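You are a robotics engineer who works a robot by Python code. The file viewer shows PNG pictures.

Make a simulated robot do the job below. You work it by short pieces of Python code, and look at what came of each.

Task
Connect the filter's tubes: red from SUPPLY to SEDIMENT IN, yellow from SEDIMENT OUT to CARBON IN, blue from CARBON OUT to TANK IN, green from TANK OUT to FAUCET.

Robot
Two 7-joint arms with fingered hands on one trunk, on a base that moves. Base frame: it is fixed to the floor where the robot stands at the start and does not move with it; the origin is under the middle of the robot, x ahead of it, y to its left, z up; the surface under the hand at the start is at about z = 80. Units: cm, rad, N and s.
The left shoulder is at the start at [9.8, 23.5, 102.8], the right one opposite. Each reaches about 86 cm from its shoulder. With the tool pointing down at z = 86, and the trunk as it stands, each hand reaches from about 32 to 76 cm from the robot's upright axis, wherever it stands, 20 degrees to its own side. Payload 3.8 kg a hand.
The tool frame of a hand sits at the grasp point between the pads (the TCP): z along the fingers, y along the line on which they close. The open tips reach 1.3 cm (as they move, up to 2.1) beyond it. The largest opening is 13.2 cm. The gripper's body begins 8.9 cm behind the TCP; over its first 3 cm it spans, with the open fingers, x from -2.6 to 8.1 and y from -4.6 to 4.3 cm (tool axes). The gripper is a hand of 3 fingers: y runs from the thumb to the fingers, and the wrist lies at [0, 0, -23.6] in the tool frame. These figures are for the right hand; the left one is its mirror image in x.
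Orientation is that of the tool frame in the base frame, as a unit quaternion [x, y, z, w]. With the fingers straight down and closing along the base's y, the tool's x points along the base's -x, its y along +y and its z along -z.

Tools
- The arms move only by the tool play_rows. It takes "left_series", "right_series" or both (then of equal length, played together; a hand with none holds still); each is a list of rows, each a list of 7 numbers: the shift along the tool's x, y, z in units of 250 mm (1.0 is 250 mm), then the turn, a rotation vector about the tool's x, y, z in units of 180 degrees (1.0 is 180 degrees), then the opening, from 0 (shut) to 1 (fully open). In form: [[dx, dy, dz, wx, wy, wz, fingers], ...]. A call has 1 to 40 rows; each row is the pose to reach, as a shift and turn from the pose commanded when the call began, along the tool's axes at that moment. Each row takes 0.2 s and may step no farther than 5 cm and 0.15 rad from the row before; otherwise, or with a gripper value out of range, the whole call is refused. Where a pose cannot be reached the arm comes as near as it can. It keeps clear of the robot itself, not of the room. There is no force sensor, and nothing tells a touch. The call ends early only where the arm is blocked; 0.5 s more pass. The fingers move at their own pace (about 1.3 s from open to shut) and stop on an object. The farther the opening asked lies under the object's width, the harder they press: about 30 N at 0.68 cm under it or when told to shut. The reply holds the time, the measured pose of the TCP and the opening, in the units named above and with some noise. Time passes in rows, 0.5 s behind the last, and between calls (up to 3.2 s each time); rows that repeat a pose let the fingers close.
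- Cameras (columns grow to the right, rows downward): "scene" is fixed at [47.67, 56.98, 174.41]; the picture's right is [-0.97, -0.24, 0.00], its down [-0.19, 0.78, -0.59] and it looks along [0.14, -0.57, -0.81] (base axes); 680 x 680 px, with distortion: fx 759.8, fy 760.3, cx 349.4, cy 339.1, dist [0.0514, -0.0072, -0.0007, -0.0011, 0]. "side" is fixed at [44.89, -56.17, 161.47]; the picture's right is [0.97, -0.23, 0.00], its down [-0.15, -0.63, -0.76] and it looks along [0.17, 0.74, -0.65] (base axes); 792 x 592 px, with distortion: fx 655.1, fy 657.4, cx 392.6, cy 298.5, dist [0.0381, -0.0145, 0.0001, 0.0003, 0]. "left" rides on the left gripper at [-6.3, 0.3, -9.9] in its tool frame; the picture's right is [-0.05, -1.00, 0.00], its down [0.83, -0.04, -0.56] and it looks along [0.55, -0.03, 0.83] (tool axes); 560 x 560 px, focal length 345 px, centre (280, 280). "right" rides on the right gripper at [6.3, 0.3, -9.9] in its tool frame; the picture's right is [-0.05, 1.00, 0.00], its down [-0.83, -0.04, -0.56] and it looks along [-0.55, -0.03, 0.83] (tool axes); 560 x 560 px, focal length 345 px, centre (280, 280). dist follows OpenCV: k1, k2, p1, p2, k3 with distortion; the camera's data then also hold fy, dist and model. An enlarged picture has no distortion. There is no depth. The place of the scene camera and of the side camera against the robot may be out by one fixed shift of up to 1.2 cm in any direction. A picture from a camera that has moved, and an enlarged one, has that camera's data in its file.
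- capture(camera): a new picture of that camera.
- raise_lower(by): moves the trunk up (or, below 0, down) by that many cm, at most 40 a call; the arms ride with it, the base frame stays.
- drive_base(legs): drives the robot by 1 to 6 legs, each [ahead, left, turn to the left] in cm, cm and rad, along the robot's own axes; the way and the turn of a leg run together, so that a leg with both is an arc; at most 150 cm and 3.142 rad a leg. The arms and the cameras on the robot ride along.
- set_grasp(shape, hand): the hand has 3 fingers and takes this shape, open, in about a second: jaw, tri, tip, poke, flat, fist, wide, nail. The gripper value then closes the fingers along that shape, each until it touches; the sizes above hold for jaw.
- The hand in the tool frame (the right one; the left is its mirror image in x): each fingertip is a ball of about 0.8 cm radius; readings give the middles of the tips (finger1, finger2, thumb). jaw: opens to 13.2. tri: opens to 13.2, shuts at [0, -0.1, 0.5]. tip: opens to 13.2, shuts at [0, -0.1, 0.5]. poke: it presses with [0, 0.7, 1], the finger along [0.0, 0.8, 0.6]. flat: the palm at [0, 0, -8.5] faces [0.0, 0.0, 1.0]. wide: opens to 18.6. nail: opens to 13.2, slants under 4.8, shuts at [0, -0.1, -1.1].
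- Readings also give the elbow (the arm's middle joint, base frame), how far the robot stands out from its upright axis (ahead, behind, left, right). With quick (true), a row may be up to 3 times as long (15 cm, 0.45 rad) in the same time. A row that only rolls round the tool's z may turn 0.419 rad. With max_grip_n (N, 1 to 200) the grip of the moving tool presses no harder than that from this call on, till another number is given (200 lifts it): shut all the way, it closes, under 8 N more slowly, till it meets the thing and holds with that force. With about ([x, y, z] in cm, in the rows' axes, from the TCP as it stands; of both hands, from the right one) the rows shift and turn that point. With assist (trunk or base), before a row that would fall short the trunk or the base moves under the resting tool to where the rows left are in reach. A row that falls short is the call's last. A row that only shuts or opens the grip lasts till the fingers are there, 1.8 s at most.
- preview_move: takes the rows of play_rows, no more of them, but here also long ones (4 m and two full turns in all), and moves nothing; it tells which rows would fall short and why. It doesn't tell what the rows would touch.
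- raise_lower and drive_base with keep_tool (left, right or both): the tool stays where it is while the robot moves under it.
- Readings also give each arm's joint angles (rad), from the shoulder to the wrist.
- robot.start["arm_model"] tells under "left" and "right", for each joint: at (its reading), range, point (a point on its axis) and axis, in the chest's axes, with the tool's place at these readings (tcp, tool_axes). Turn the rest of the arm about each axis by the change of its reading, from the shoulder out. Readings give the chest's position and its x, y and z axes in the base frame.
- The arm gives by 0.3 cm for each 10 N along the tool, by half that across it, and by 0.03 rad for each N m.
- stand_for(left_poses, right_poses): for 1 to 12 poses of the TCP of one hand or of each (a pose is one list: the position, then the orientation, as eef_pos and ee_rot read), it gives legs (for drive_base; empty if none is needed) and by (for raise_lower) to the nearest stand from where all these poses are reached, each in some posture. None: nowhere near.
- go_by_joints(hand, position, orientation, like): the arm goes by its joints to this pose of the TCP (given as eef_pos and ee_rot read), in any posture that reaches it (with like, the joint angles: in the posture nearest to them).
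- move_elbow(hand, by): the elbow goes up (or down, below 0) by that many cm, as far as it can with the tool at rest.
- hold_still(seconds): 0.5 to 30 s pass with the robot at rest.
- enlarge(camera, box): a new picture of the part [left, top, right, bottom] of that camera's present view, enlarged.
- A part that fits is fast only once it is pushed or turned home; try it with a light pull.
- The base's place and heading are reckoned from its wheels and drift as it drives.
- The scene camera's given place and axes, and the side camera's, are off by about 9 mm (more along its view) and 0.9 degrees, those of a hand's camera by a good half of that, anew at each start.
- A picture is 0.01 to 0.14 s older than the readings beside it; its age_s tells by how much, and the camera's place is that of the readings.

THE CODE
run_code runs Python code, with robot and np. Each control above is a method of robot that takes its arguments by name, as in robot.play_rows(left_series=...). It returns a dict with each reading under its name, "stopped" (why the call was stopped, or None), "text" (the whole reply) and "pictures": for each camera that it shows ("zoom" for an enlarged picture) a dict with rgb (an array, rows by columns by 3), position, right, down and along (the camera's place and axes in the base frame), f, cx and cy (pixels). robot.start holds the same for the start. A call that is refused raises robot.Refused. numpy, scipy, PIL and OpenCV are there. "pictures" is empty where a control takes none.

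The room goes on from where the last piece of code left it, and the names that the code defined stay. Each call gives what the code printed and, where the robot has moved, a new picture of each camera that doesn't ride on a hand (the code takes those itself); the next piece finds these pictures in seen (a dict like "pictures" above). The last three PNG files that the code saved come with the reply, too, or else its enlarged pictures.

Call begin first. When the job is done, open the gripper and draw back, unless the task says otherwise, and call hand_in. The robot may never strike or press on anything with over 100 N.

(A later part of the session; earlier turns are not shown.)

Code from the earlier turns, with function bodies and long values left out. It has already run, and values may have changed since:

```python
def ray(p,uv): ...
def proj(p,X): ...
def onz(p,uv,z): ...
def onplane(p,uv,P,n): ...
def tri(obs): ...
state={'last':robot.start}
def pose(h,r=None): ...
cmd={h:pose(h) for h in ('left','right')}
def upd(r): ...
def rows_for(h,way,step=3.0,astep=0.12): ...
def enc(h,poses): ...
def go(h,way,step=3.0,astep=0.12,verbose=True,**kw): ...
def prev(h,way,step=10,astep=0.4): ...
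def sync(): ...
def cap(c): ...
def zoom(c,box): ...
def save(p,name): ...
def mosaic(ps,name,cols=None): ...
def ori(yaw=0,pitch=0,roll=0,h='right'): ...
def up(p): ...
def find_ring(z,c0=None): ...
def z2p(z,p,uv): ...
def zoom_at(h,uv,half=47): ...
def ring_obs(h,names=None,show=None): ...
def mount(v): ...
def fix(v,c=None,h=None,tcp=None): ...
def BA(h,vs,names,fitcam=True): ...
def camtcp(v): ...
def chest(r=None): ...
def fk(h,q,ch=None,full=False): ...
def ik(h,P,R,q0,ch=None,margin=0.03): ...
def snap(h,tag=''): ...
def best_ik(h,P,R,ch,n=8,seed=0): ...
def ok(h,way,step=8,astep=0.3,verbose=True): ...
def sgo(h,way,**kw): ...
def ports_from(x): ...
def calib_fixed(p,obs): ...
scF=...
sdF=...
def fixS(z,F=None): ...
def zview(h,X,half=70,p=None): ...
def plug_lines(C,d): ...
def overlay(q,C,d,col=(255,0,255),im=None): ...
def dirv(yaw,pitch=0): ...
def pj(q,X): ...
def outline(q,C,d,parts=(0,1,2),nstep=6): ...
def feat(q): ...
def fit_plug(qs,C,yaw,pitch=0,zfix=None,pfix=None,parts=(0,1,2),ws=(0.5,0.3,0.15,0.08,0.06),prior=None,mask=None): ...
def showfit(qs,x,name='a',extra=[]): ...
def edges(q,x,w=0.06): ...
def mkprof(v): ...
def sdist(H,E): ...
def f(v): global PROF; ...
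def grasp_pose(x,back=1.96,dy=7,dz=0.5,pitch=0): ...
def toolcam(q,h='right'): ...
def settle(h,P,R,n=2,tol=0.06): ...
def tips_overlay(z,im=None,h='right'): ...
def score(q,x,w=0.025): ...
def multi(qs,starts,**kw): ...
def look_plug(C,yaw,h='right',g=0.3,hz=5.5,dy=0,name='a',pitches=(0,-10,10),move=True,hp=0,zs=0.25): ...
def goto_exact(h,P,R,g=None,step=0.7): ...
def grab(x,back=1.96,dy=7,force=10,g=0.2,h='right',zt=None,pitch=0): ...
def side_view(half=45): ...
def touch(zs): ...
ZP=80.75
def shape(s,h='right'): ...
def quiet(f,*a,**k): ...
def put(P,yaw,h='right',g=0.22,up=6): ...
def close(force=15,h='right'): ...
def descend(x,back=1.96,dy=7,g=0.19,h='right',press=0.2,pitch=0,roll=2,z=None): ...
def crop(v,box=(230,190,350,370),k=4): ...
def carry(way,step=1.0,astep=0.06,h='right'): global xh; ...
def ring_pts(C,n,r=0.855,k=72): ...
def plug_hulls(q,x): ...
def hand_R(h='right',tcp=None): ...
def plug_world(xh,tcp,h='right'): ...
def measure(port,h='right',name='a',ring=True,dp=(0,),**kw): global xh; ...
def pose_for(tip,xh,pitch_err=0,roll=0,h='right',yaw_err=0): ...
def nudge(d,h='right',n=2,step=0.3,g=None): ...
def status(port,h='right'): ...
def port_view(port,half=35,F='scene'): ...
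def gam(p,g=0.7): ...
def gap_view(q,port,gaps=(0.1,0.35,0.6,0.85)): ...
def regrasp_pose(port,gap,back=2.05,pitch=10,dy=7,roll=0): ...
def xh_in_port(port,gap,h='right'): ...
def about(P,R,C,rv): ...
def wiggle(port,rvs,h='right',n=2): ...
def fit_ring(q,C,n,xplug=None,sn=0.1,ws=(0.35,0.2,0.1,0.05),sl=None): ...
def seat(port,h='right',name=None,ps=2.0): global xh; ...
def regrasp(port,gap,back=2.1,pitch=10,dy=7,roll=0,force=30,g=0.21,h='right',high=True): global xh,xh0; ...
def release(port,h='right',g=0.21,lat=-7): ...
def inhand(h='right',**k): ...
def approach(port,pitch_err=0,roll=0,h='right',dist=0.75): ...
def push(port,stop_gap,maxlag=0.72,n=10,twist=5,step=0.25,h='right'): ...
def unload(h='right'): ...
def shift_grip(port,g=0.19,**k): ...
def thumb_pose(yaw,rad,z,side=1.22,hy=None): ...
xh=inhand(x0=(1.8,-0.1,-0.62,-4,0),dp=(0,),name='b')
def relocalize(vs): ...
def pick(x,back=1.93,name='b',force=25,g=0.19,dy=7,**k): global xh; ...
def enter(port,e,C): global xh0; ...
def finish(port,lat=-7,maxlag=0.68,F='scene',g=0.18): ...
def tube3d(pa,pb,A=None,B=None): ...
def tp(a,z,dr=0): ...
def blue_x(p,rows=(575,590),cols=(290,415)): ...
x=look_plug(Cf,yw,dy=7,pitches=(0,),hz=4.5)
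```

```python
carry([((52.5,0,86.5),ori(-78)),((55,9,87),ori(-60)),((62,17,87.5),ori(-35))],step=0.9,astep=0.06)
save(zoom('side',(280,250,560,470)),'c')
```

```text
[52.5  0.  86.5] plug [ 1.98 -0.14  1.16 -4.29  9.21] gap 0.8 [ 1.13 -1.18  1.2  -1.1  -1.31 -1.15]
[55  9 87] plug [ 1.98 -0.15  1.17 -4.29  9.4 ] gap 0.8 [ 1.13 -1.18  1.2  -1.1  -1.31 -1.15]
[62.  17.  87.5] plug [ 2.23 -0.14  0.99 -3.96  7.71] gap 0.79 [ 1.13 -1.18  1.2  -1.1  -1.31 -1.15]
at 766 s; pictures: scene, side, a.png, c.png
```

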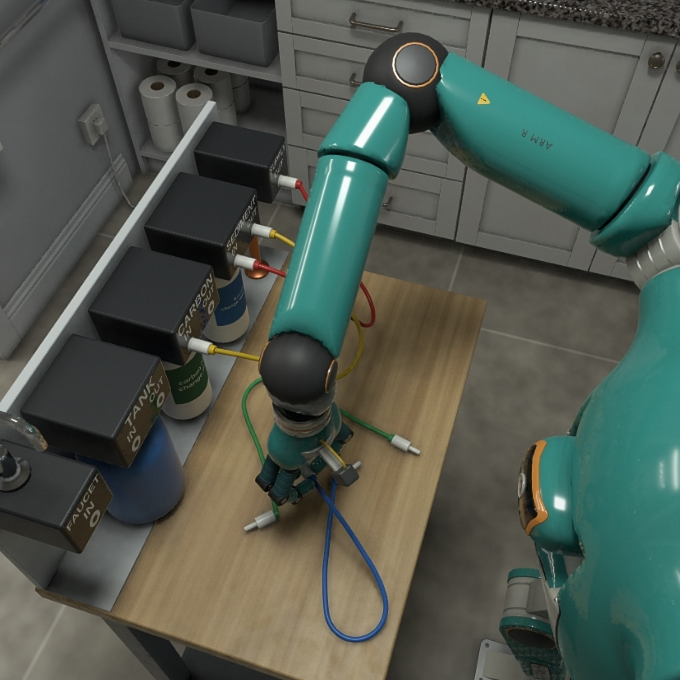

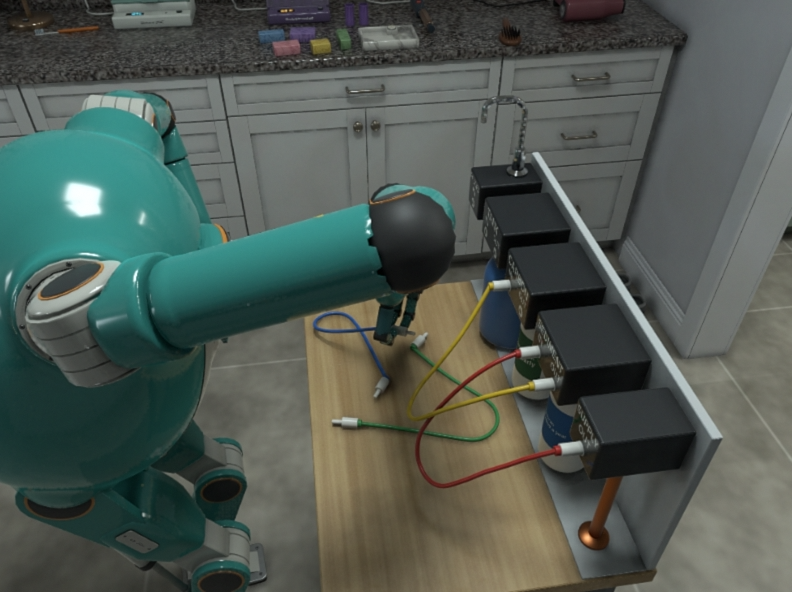

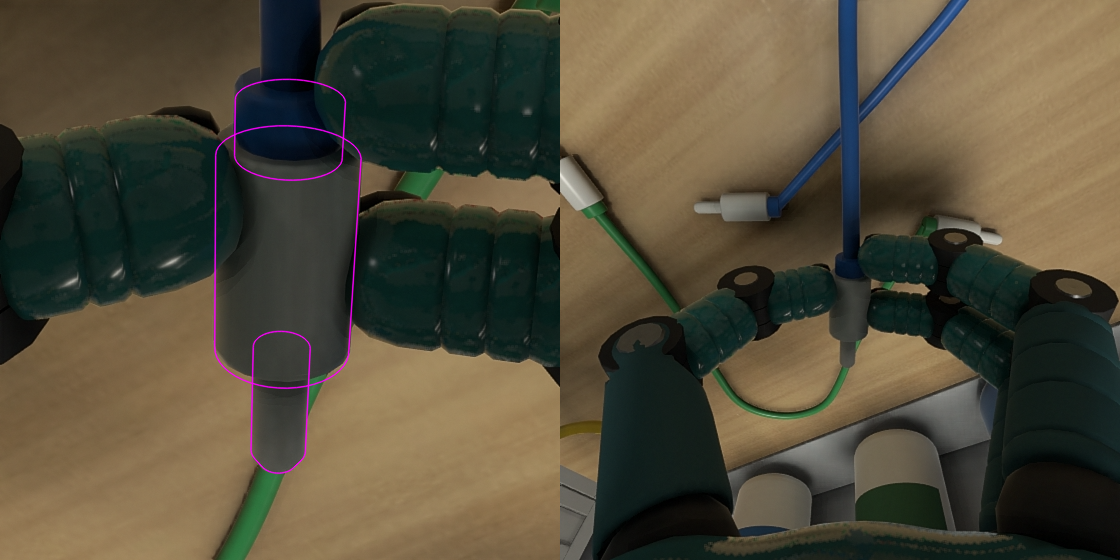

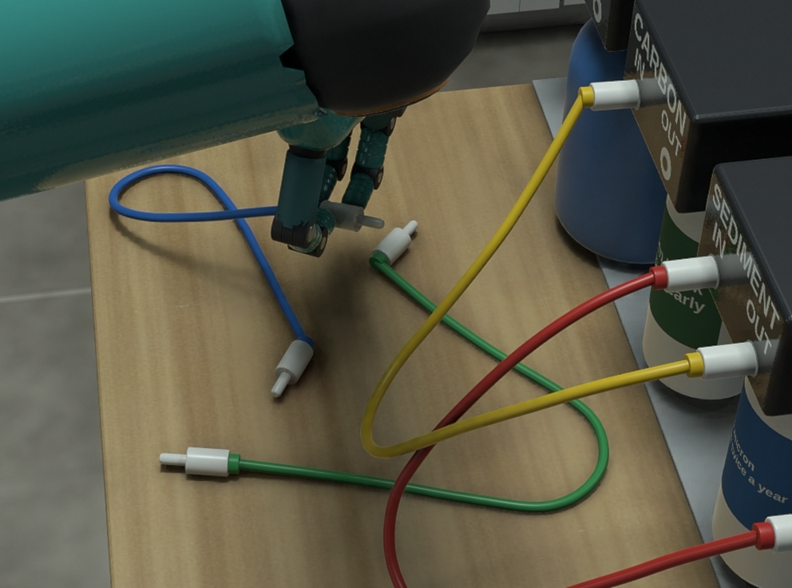

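```python
carry([((67,23,87),ori(-3)),((70,29,84),ori(24))],step=0.9,astep=0.06)
def reseat(x0=(1.95,-0.25,1.05,-6,0),back=1.92):
    global xh
    P=cmd['right'][0].copy(); P[2]=80.6
    go('right',[(P,None,0.0)],step=0.8,verbose=False)
    e=P-snap('right')['tcp'][0]; P[2]=79.45+e[2]
    go('right',[(P,None,0.0,2)],step=0.6)
    go('right',[(None,None,0.15,3)],verbose=False)
    xh=quiet(inhand,x0=x0,dp=(0,),name=None); print('open',xh)
    d=np.array([xh[0]-back,0,0])
    if 0.08<abs(d[0])<0.7:
        c=cmd['right'][0]; D=hand_R().apply(d)
        go('right',[(c+[0,0,0.35],None,None),(c+[0,0,0.35]+D,None,None),(c+D,None,None,2)],verbose=False)
    close(15)
    go('right',[(cmd['right'][0]+[0,0,2.4],None,0.0)],step=0.6,verbose=False)
    r=go('right',[(None,None,0.0,3)],max_grip_n=28); print(r['right_fingertips'])
    xh=inhand(name='b',x0=x0,dp=(0,))
reseat()
save(zoom('side',(280,250,560,470)),'c')
```

```text
[67 23 87] plug [ 2.29 -0.15  1.03 -4.    4.18] gap 0.79 [ 1.13 -1.18  1.2  -1.1  -1.31 -1.15]
[70 29 84] plug [ 2.29 -0.16  1.01 -4.16  3.92] gap 0.79 [ 1.13 -1.18  1.2  -1.1  -1.31 -1.15]
right at [69.93 28.93 79.83] err [-0.07 -0.07  0.3 ] 0.004 gap 0.85 t 773.8
open [ 1.94 -0.55  1.07 -8.56 -4.42]
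right at [69.93 28.99 79.55] err [-0.07 -0.01  0.02] 0.004 gap 1.09 t 778.5
[[1.24, 1.19, -1.19], [-1.24, 1.21, -1.21], [0.03, -1.24, -1.26]]
right at [69.96 28.88 81.97] err [-0.04 -0.12  0.04] 0.005 gap 0.91 t 780.5
[[1.24, 1.13, -1.13], [-1.22, 1.18, -1.17], [0.02, -1.25, -1.34]]
0.413 [ 2.09 -0.24  1.04 -7.37 -4.38]
at 781 s; pictures: scene, side, a.png, b.png, c.png
```

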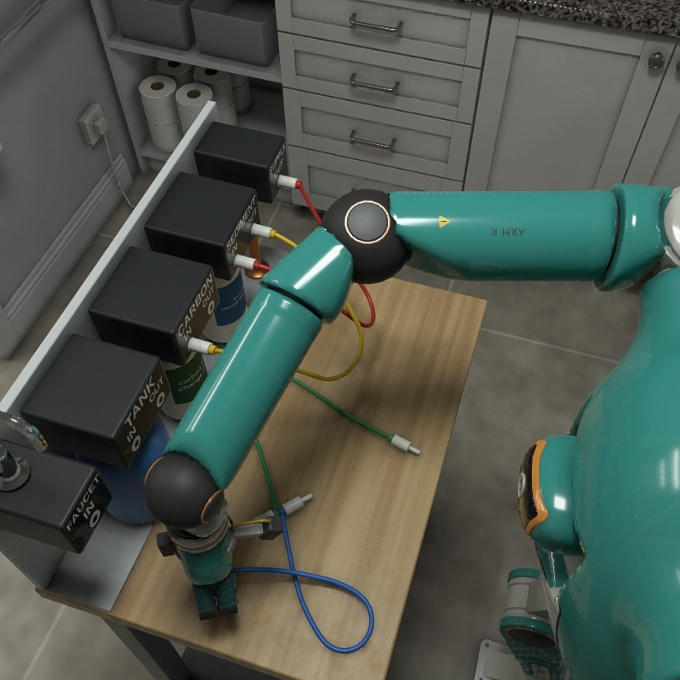

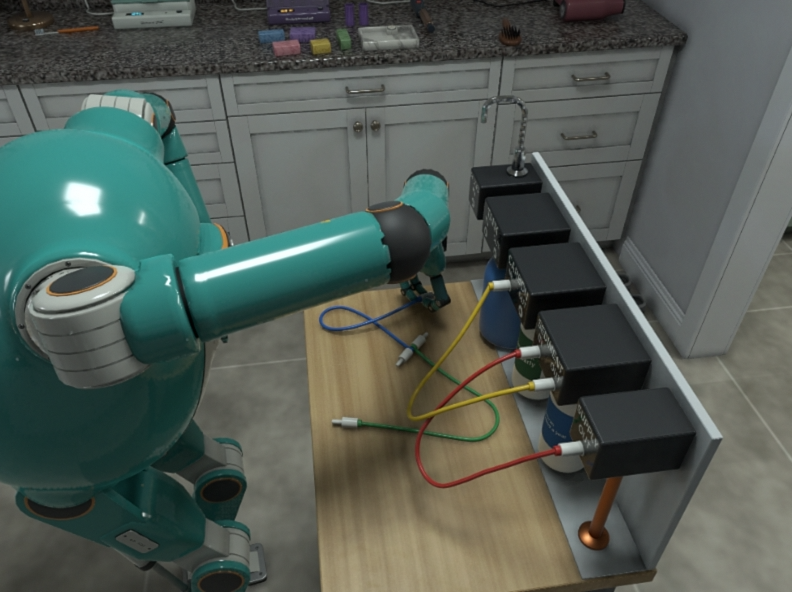

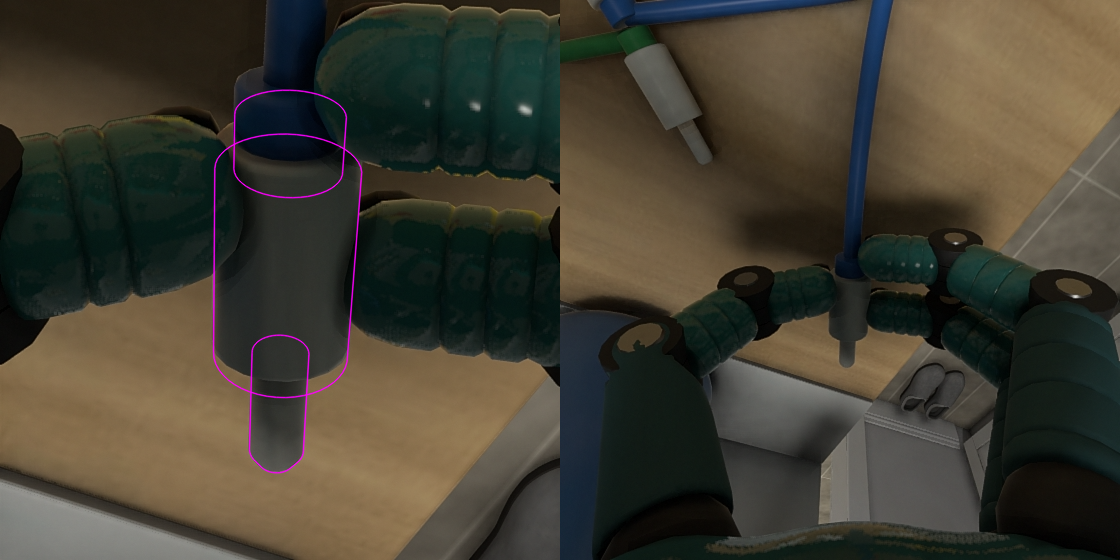

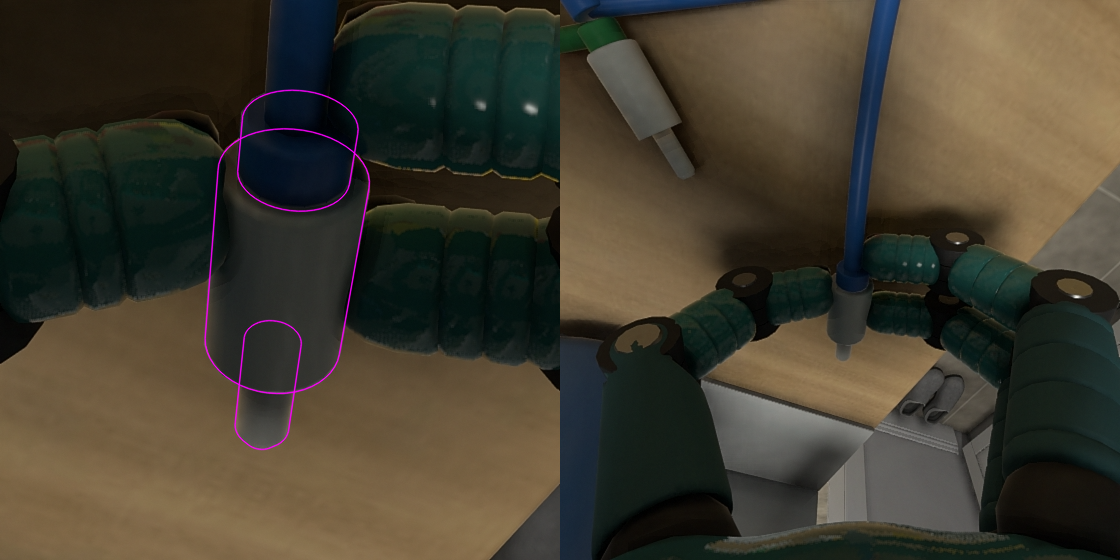

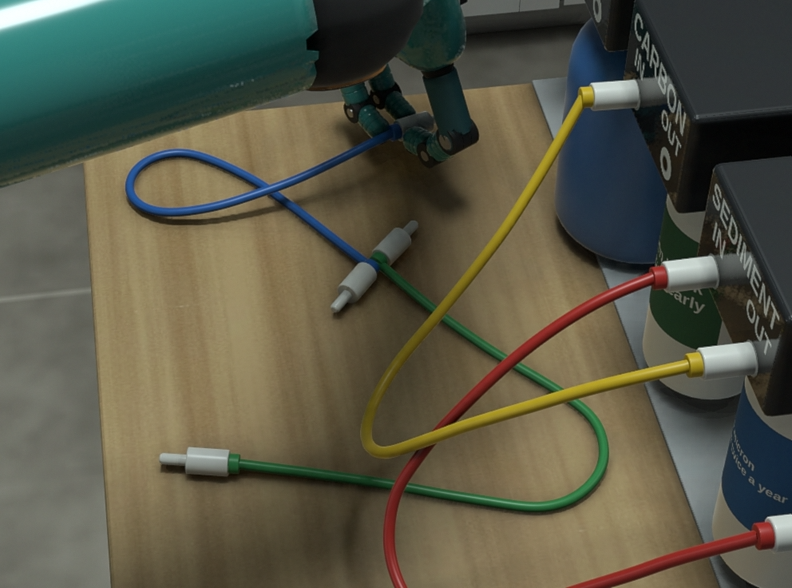

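```python
carry([((69,25,88),ori(15)),((68,20,95),ori(8)),((68,14,100.5),ori(3))],step=0.8,astep=0.05)
save(zoom('side',(280,250,560,470)),'c')
```

```text
[69 25 88] plug [ 2.1  -0.24  1.04 -7.6  -4.11] gap 0.9 [ 1.13 -1.13  1.18 -1.17 -1.25 -1.34]
[68 20 95] plug [ 2.06 -0.24  1.1  -7.58 -4.42] gap 0.9 [ 1.13 -1.13  1.18 -1.17 -1.25 -1.34]
[ 68.   14.  100.5] plug [ 2.04 -0.24  1.12 -7.72 -4.3 ] gap 0.9 [ 1.13 -1.13  1.18 -1.17 -1.25 -1.34]
at 789 s; pictures: scene, side, a.png, c.png
```

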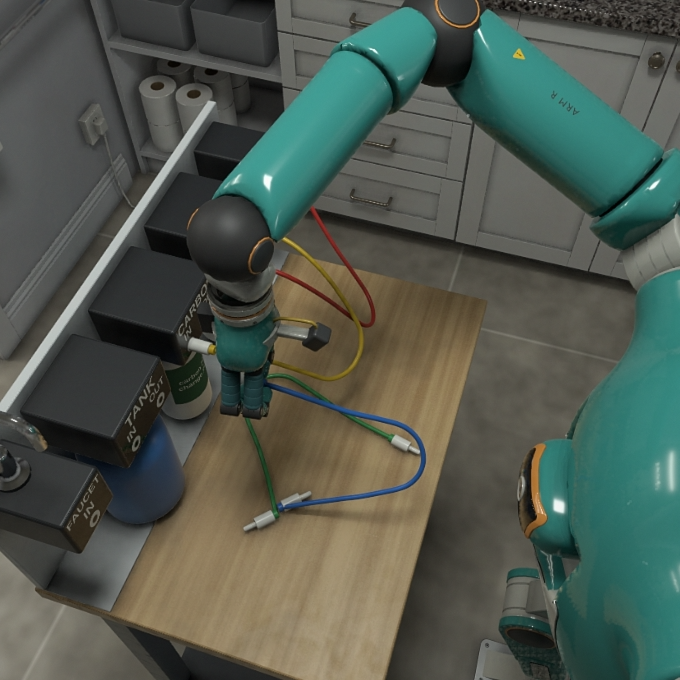

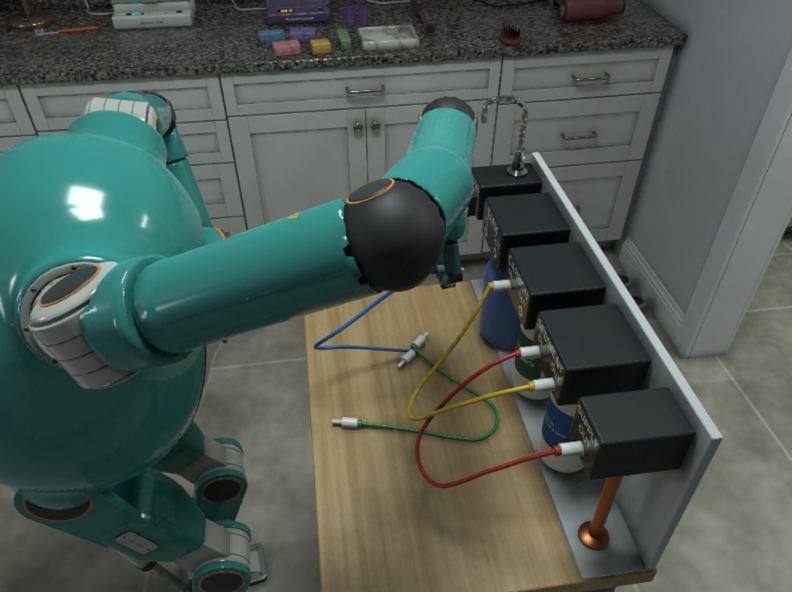

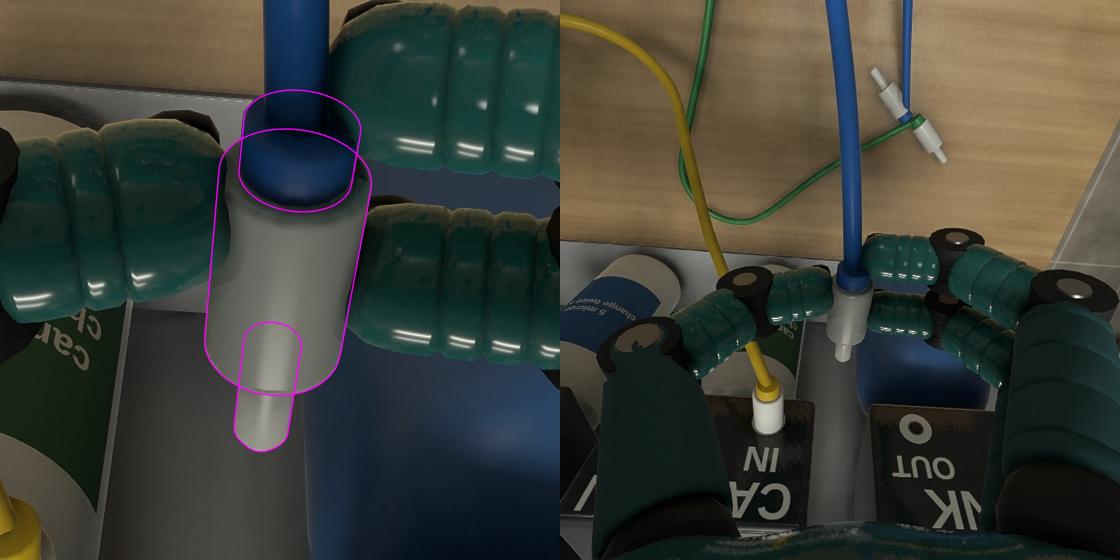

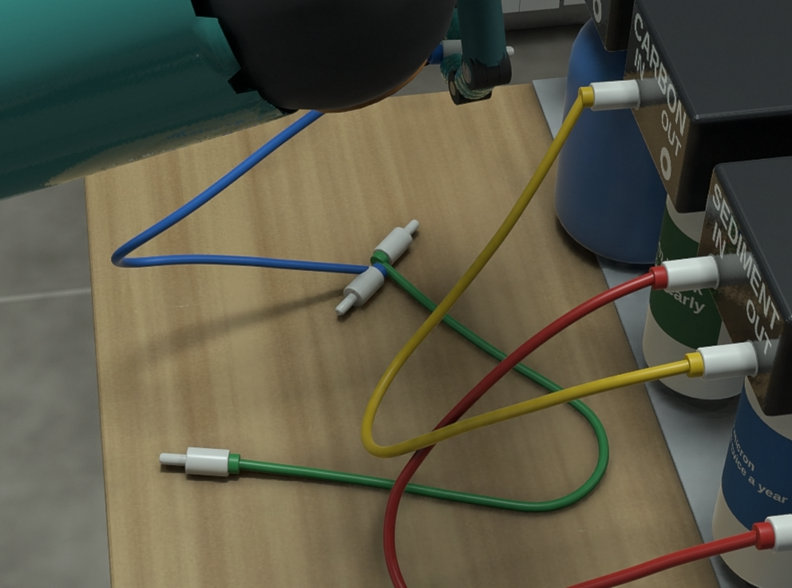

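```python
carry([((68,9,102),ori(3)),((68.5,4.9,101),ori(3,3,8))],step=0.8,astep=0.05)
e,C,xw=approach('CAR_OUT',roll=12)
```

```text
[ 68   9 102] plug [ 2.04 -0.24  1.13 -7.65 -4.29] gap 0.9 [ 1.13 -1.13  1.18 -1.17 -1.25 -1.34]
[ 68.5   4.9 101. ] plug [ 2.03 -0.24  1.15 -7.76 -4.26] gap 0.9 [ 1.13 -1.13  1.18 -1.17 -1.25 -1.34]
in hand [ 2.04 -0.23  1.14 -7.66 -4.02] | axis err yaw 0.1 pitch 0.2 | tip-port (in,left,up) [-0.8   0.06  0.18] | ring-model [ 0.16 -0.08 -0.2 ] [62, 0.0017787941530363104]
at 795 s; pictures: scene, side, a.png
```

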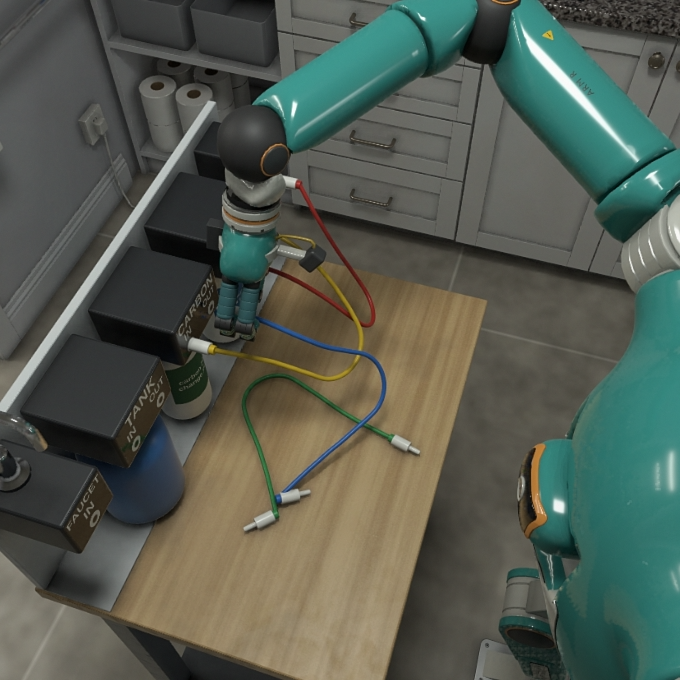

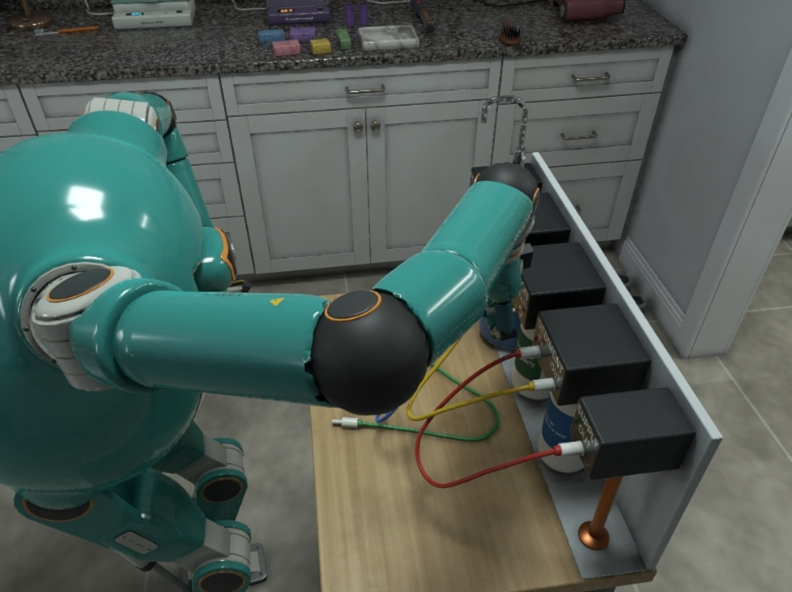

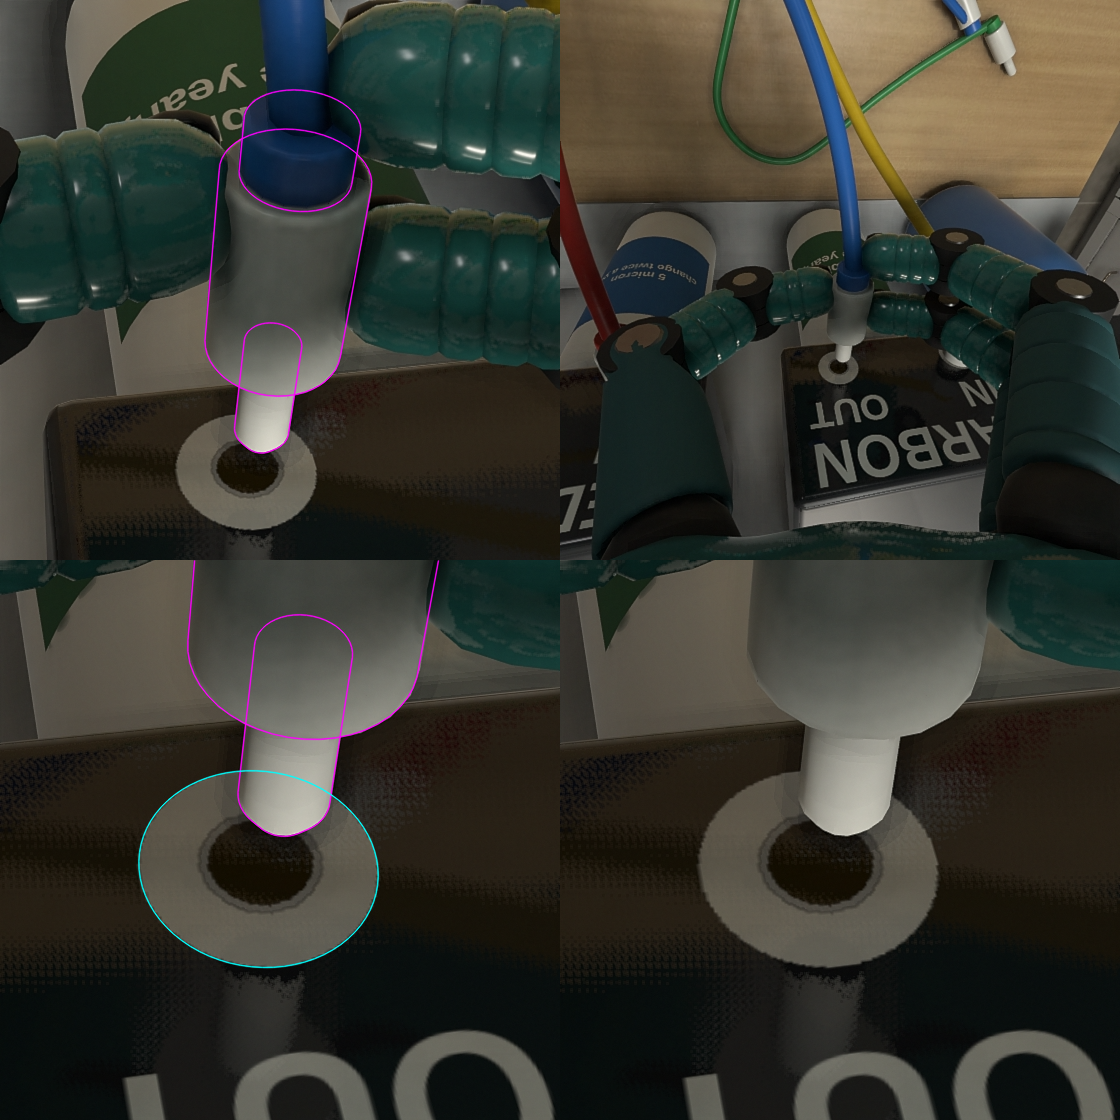

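```python
ims=enter('CAR_OUT',e,C)
if abs(state['lag'][0]-state['lag0'][0])<0.3:
    ims+=push('CAR_OUT',0.62)
mosaic([ims[1],ims[2],ims[-1]],'a')
```

```text
tip (if no slip) [-0.24  0.   -0.  ] lag [-0.04  0.06 -0.09] gap 0.88
tip (if no slip) [ 0.21 -0.01  0.07] lag [-0.    0.05 -0.02] gap 0.88
hand [ 2.03 -0.22  1.13 -7.16 -4.41] | front-ring [-1.19 -0.01 -0.  ] GAP 1.20 | ring-model [ 0.02 -0.07 -0.02] 52 | lag [-0.1  -0.03 -0.09] grip 0.88
lag0 [-0.05  0.04 -0.14]
hand [ 2.02 -0.19  1.13 -7.03 -4.3 ] | front-ring [-1.12 -0.03  0.04] GAP 1.08 | ring-model [-0.  0.  0.] 50 | lag [-0.29  0.   -0.03] grip 0.85
hand [ 2.04 -0.19  1.14 -7.1  -4.08] | front-ring [-0.82  0.   -0.03] GAP 0.85 | ring-model [ 0.01 -0.06  0.07] 48 | lag [-0.23 -0.04 -0.05] grip 0.84
hand [ 2.04 -0.19  1.14 -7.02 -4.2 ] | front-ring [-0.65 -0.01  0.01] GAP 0.64 | ring-model [-0.    0.    0.03] 38 | lag [-0.33  0.01 -0.04] grip 0.84
hand [ 2.03 -0.19  1.14 -7.19 -4.08] | front-ring [-0.51  0.01 -0.05] GAP 0.56 | ring-model [ 0.   -0.01 -0.11] 38 | lag [-0.43  0.03 -0.24] grip 0.84
at 801 s; pictures: scene, side, a.png
```

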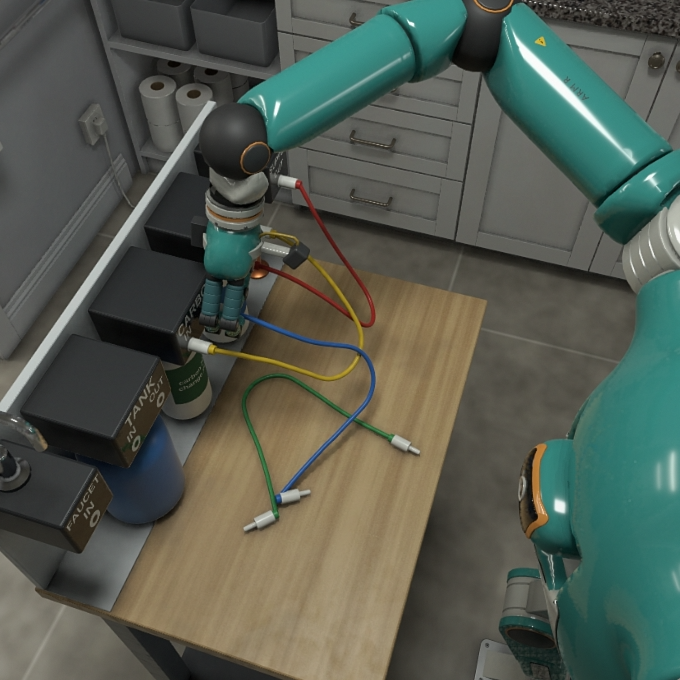

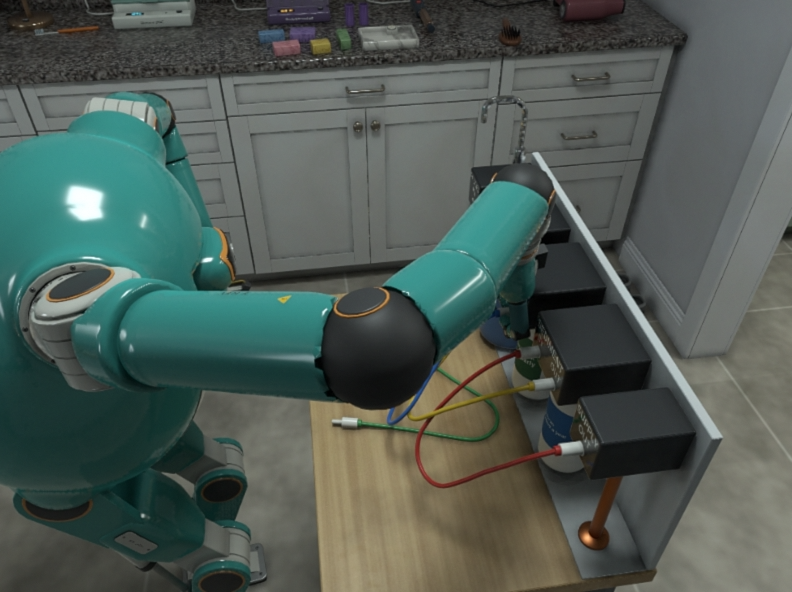

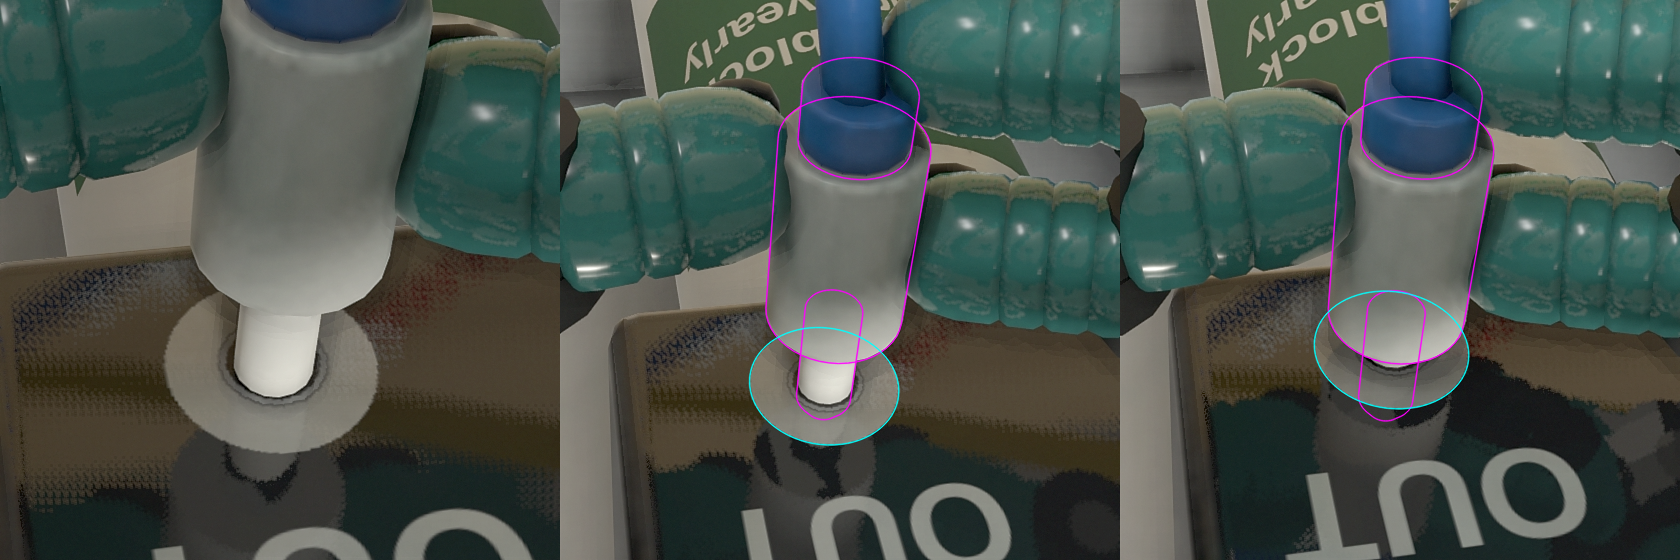

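```python
ims=push('CAR_OUT',0.0,n=7)
mosaic([ims[0]]+ims[-2:],'a')
```

```text
hand [ 2.01 -0.2   1.14 -7.47 -4.04] | front-ring [-0.47  0.01 -0.03] GAP 0.50 | ring-model [ 0.01 -0.04  0.09] 36 | lag [-0.62  0.   -0.02] grip 0.84
hand [ 2.   -0.18  1.14 -7.19 -4.08] | front-ring [-0.23 -0.01  0.  ] GAP 0.23 | ring-model [ 0.   -0.05  0.09] 35 | lag [-0.52 -0.04 -0.  ] grip 0.78
hand [ 1.97 -0.18  1.15 -7.63 -4.13] | front-ring [ 0.09  0.01 -0.05] GAP -0.03 | ring-model [0.01 0.02 0.08] 36 | lag [-0.41  0.05 -0.07] grip 0.78
at 806 s; pictures: scene, side, a.png
```

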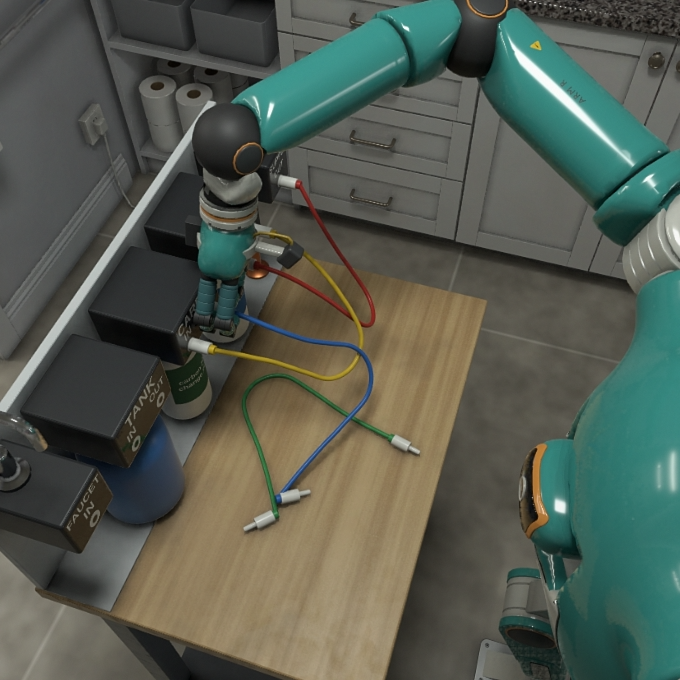

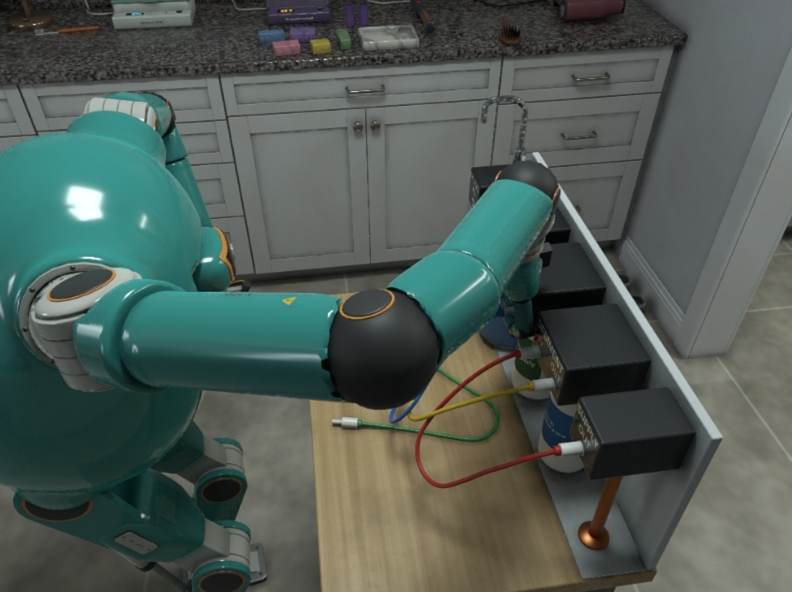

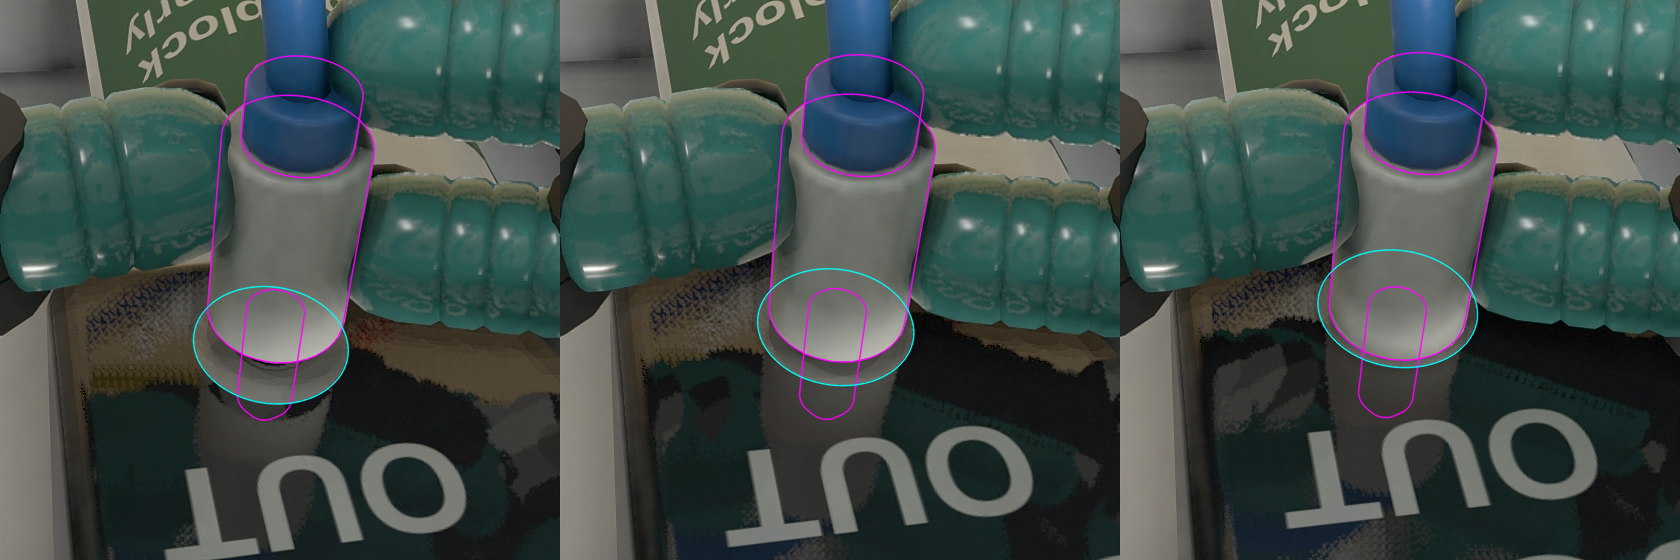

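```python
finish('CAR_OUT',lat=-5)
```

```text
hand [ 1.97 -0.18  1.15 -7.58 -4.14] | front-ring [ 0.04  0.01 -0.01] GAP -0.02 | ring-model [0.   0.05 0.01] 34 | lag [-0.69  0.08 -0.1 ] grip 0.85
pull:
hand [ 2.05 -0.19  1.14 -7.49 -4.19] | front-ring [-0.03 -0.    0.05] GAP -0.02 | ring-model [-0.02  0.05 -0.07] 36 | lag [ 0.01  0.09 -0.12] grip 0.8
right at [ 68.21  -0.22 108.24] err [-0.09 -0.16 -0.22] 0.006 gap 2.22 t 814.0
CAR_OUT gap 0.06 yaw -0.1 pitch -0.0 ring-model [-0.    0.16 -0.  ] 36
at 814 s; pictures: scene, side, a.png
```

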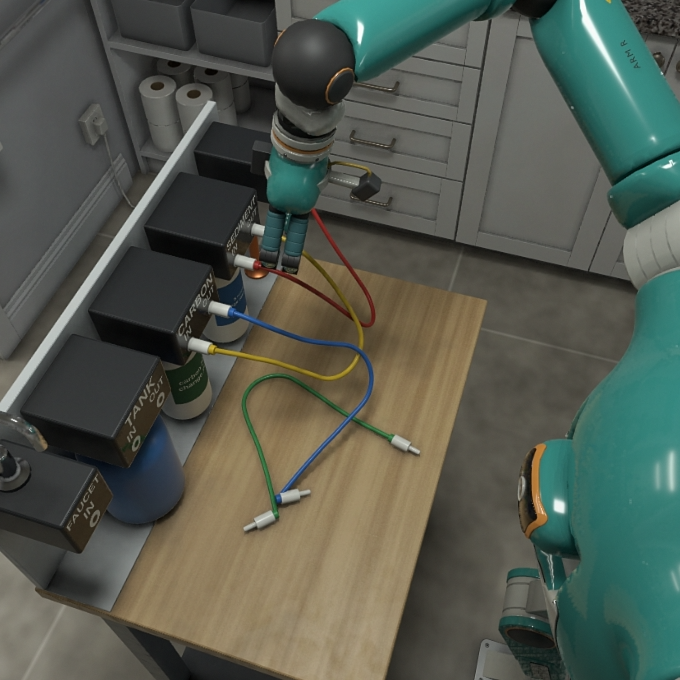

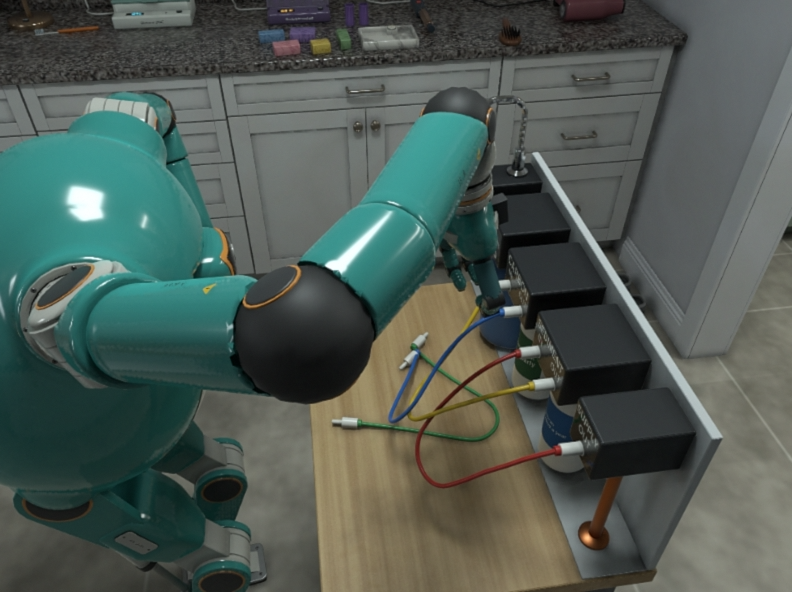

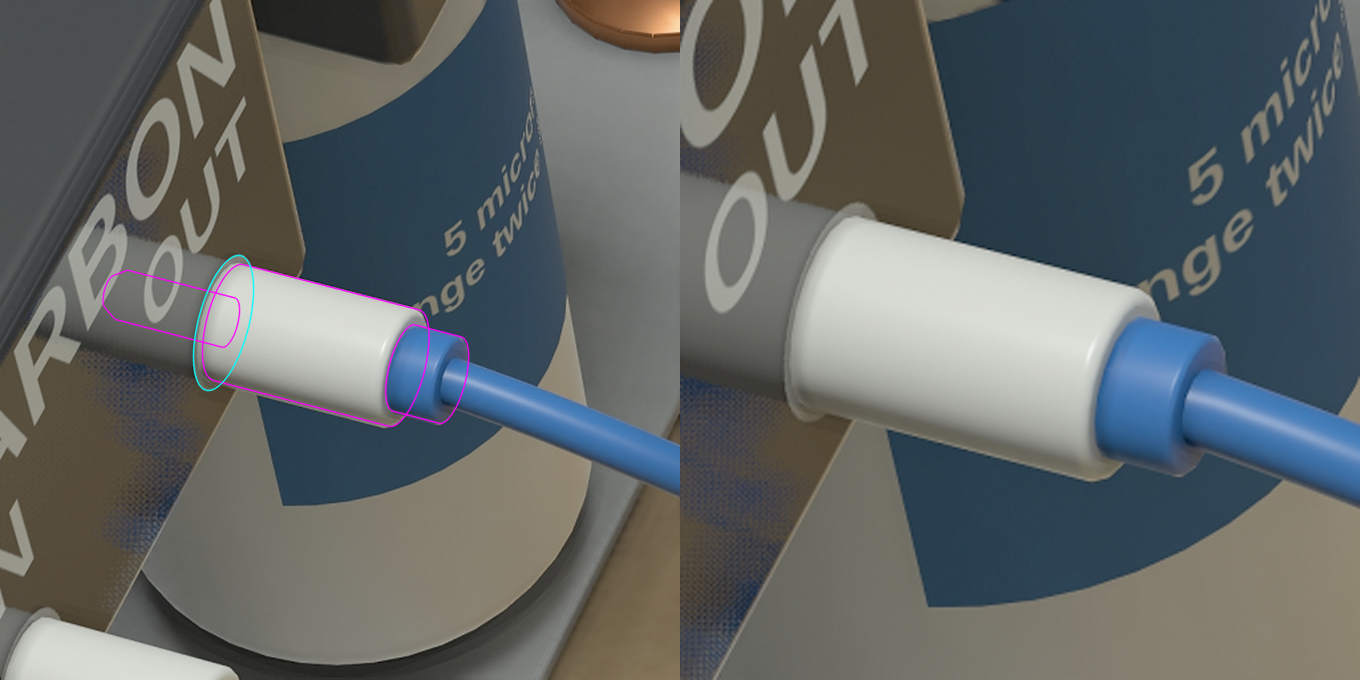

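```python
zc=fixS(zoom('scene',(230,370,410,550)),scF); zs=fixS(zoom('side',(365,320,505,440)),sdF); mosaic([zc,zs],'a')
def trace(Fa,a_pts,Fb,imb,colour):
    im=imb['rgb'].astype(int)
    m={'blue':(im[...,2]>im[...,0]+35)&(im[...,2]>im[...,1]+20),'green':(im[...,1]>im[...,0]+20)&(im[...,1]>im[...,2]+12),'yellow':(im[...,0]>im[...,2]+70)&(im[...,1]>im[...,2]+60)&(abs(im[...,0]-im[...,1])<35)}[colour]
    for a in a_pts:
        zz=np.arange(79,103,0.1); X=np.array([onz(Fa,a,z) for z in zz]); uv=np.round(pj(imb,X)).astype(int)
        okk=(uv[:,0]>=0)&(uv[:,1]>=0)&(uv[:,0]<m.shape[1])&(uv[:,1]<m.shape[0]); hit=np.zeros(len(zz),bool); hit[okk]=m[uv[okk,1],uv[okk,0]]
        idx=np.nonzero(hit)[0]; gr=np.split(idx,np.nonzero(np.diff(idx)>3)[0]+1) if len(idx) else []
        print(a,[np.round(X[g].mean(0),1) for g in gr])
trace(scF,[(285,488),(300,472),(320,452),(340,432),(360,412),(371,390),(368,365)],sdF,zs,'blue')
```

```text
(285, 488) [array([65.4, 16.9, 81.6])]
(300, 472) [array([64.1, 14.4, 81.8])]
(320, 452) [array([62.2, 11.3, 82.2])]
(340, 432) [array([60.6,  6.6, 80.1]), array([60.3,  8. , 82.7])]
(360, 412) [array([58.3,  4.5, 82.8])]
(371, 390) []
(368, 365) [array([58.2,  0.1, 87.8]), array([58. ,  1.2, 89.5])]
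at 814 s; pictures: a.png
```

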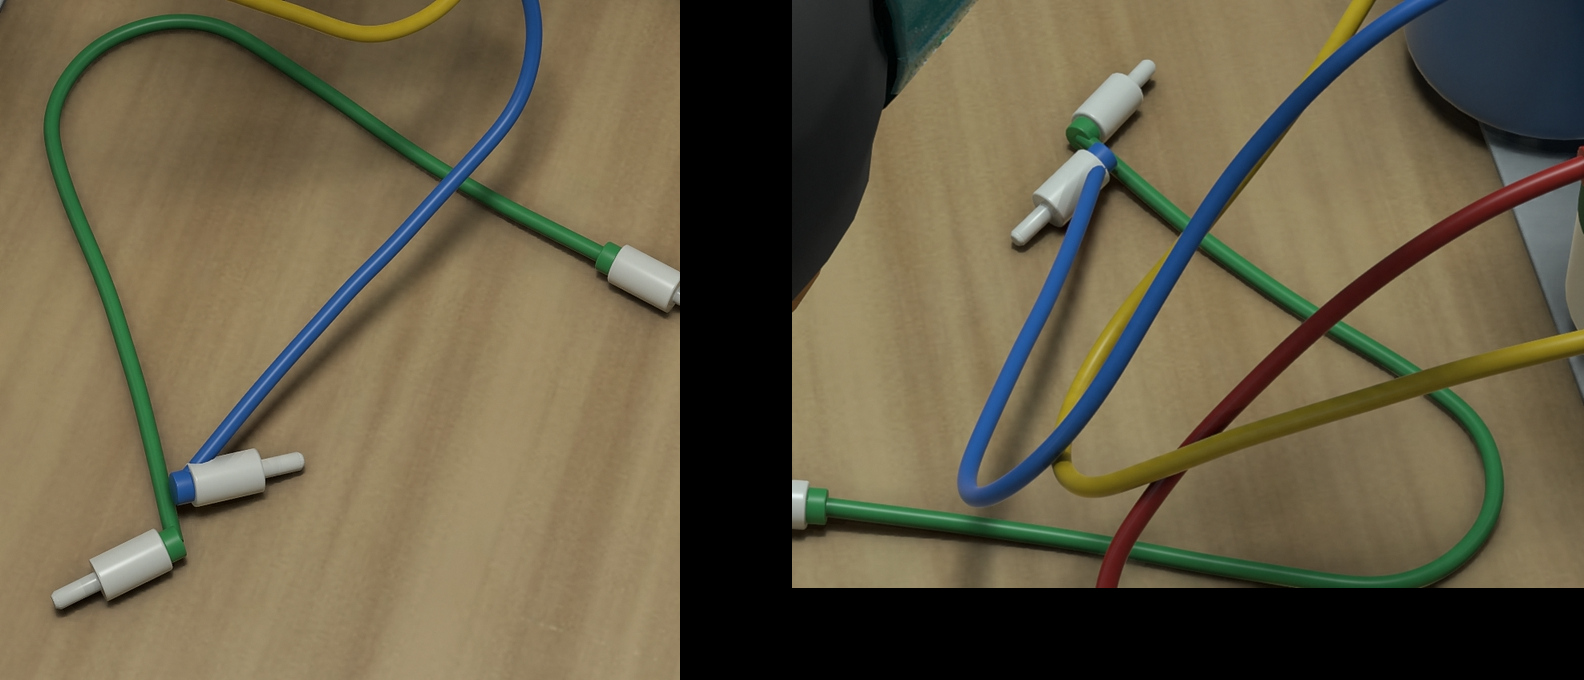

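```python
Cf=onz(zc,(97,581),ZP); Cb=onz(zc,(163,549),ZP); yw=np.degrees(np.arctan2(*(Cf-Cb)[[1,0]])); print(Cf,Cb,yw)
sgo('right',[((65,12,108),ori(20,0,0),0.3),((65.5,21,104),ori(45,0,0),0.3),((66,21,92),ori(50,0,0),0.3)],step=2.5)
x=look_plug(Cf,yw,dy=7,pitches=(0,),hz=4.5)
```

```text
[67.87 22.04 80.75] [66.04 20.47 80.75] 40.680190663021754
right at [66.   20.99 91.9 ] err [ 0.   -0.01 -0.1 ] 0.007 gap 3.82 t 817.4
0.482 [67.92 21.42 80.89 40.93  0.31]
0.482 [67.91 21.42 80.88 40.98 -0.08]
0.482 [67.91 21.42 80.88 40.99 -0.11]
at 818 s; pictures: scene, side, a.png
```

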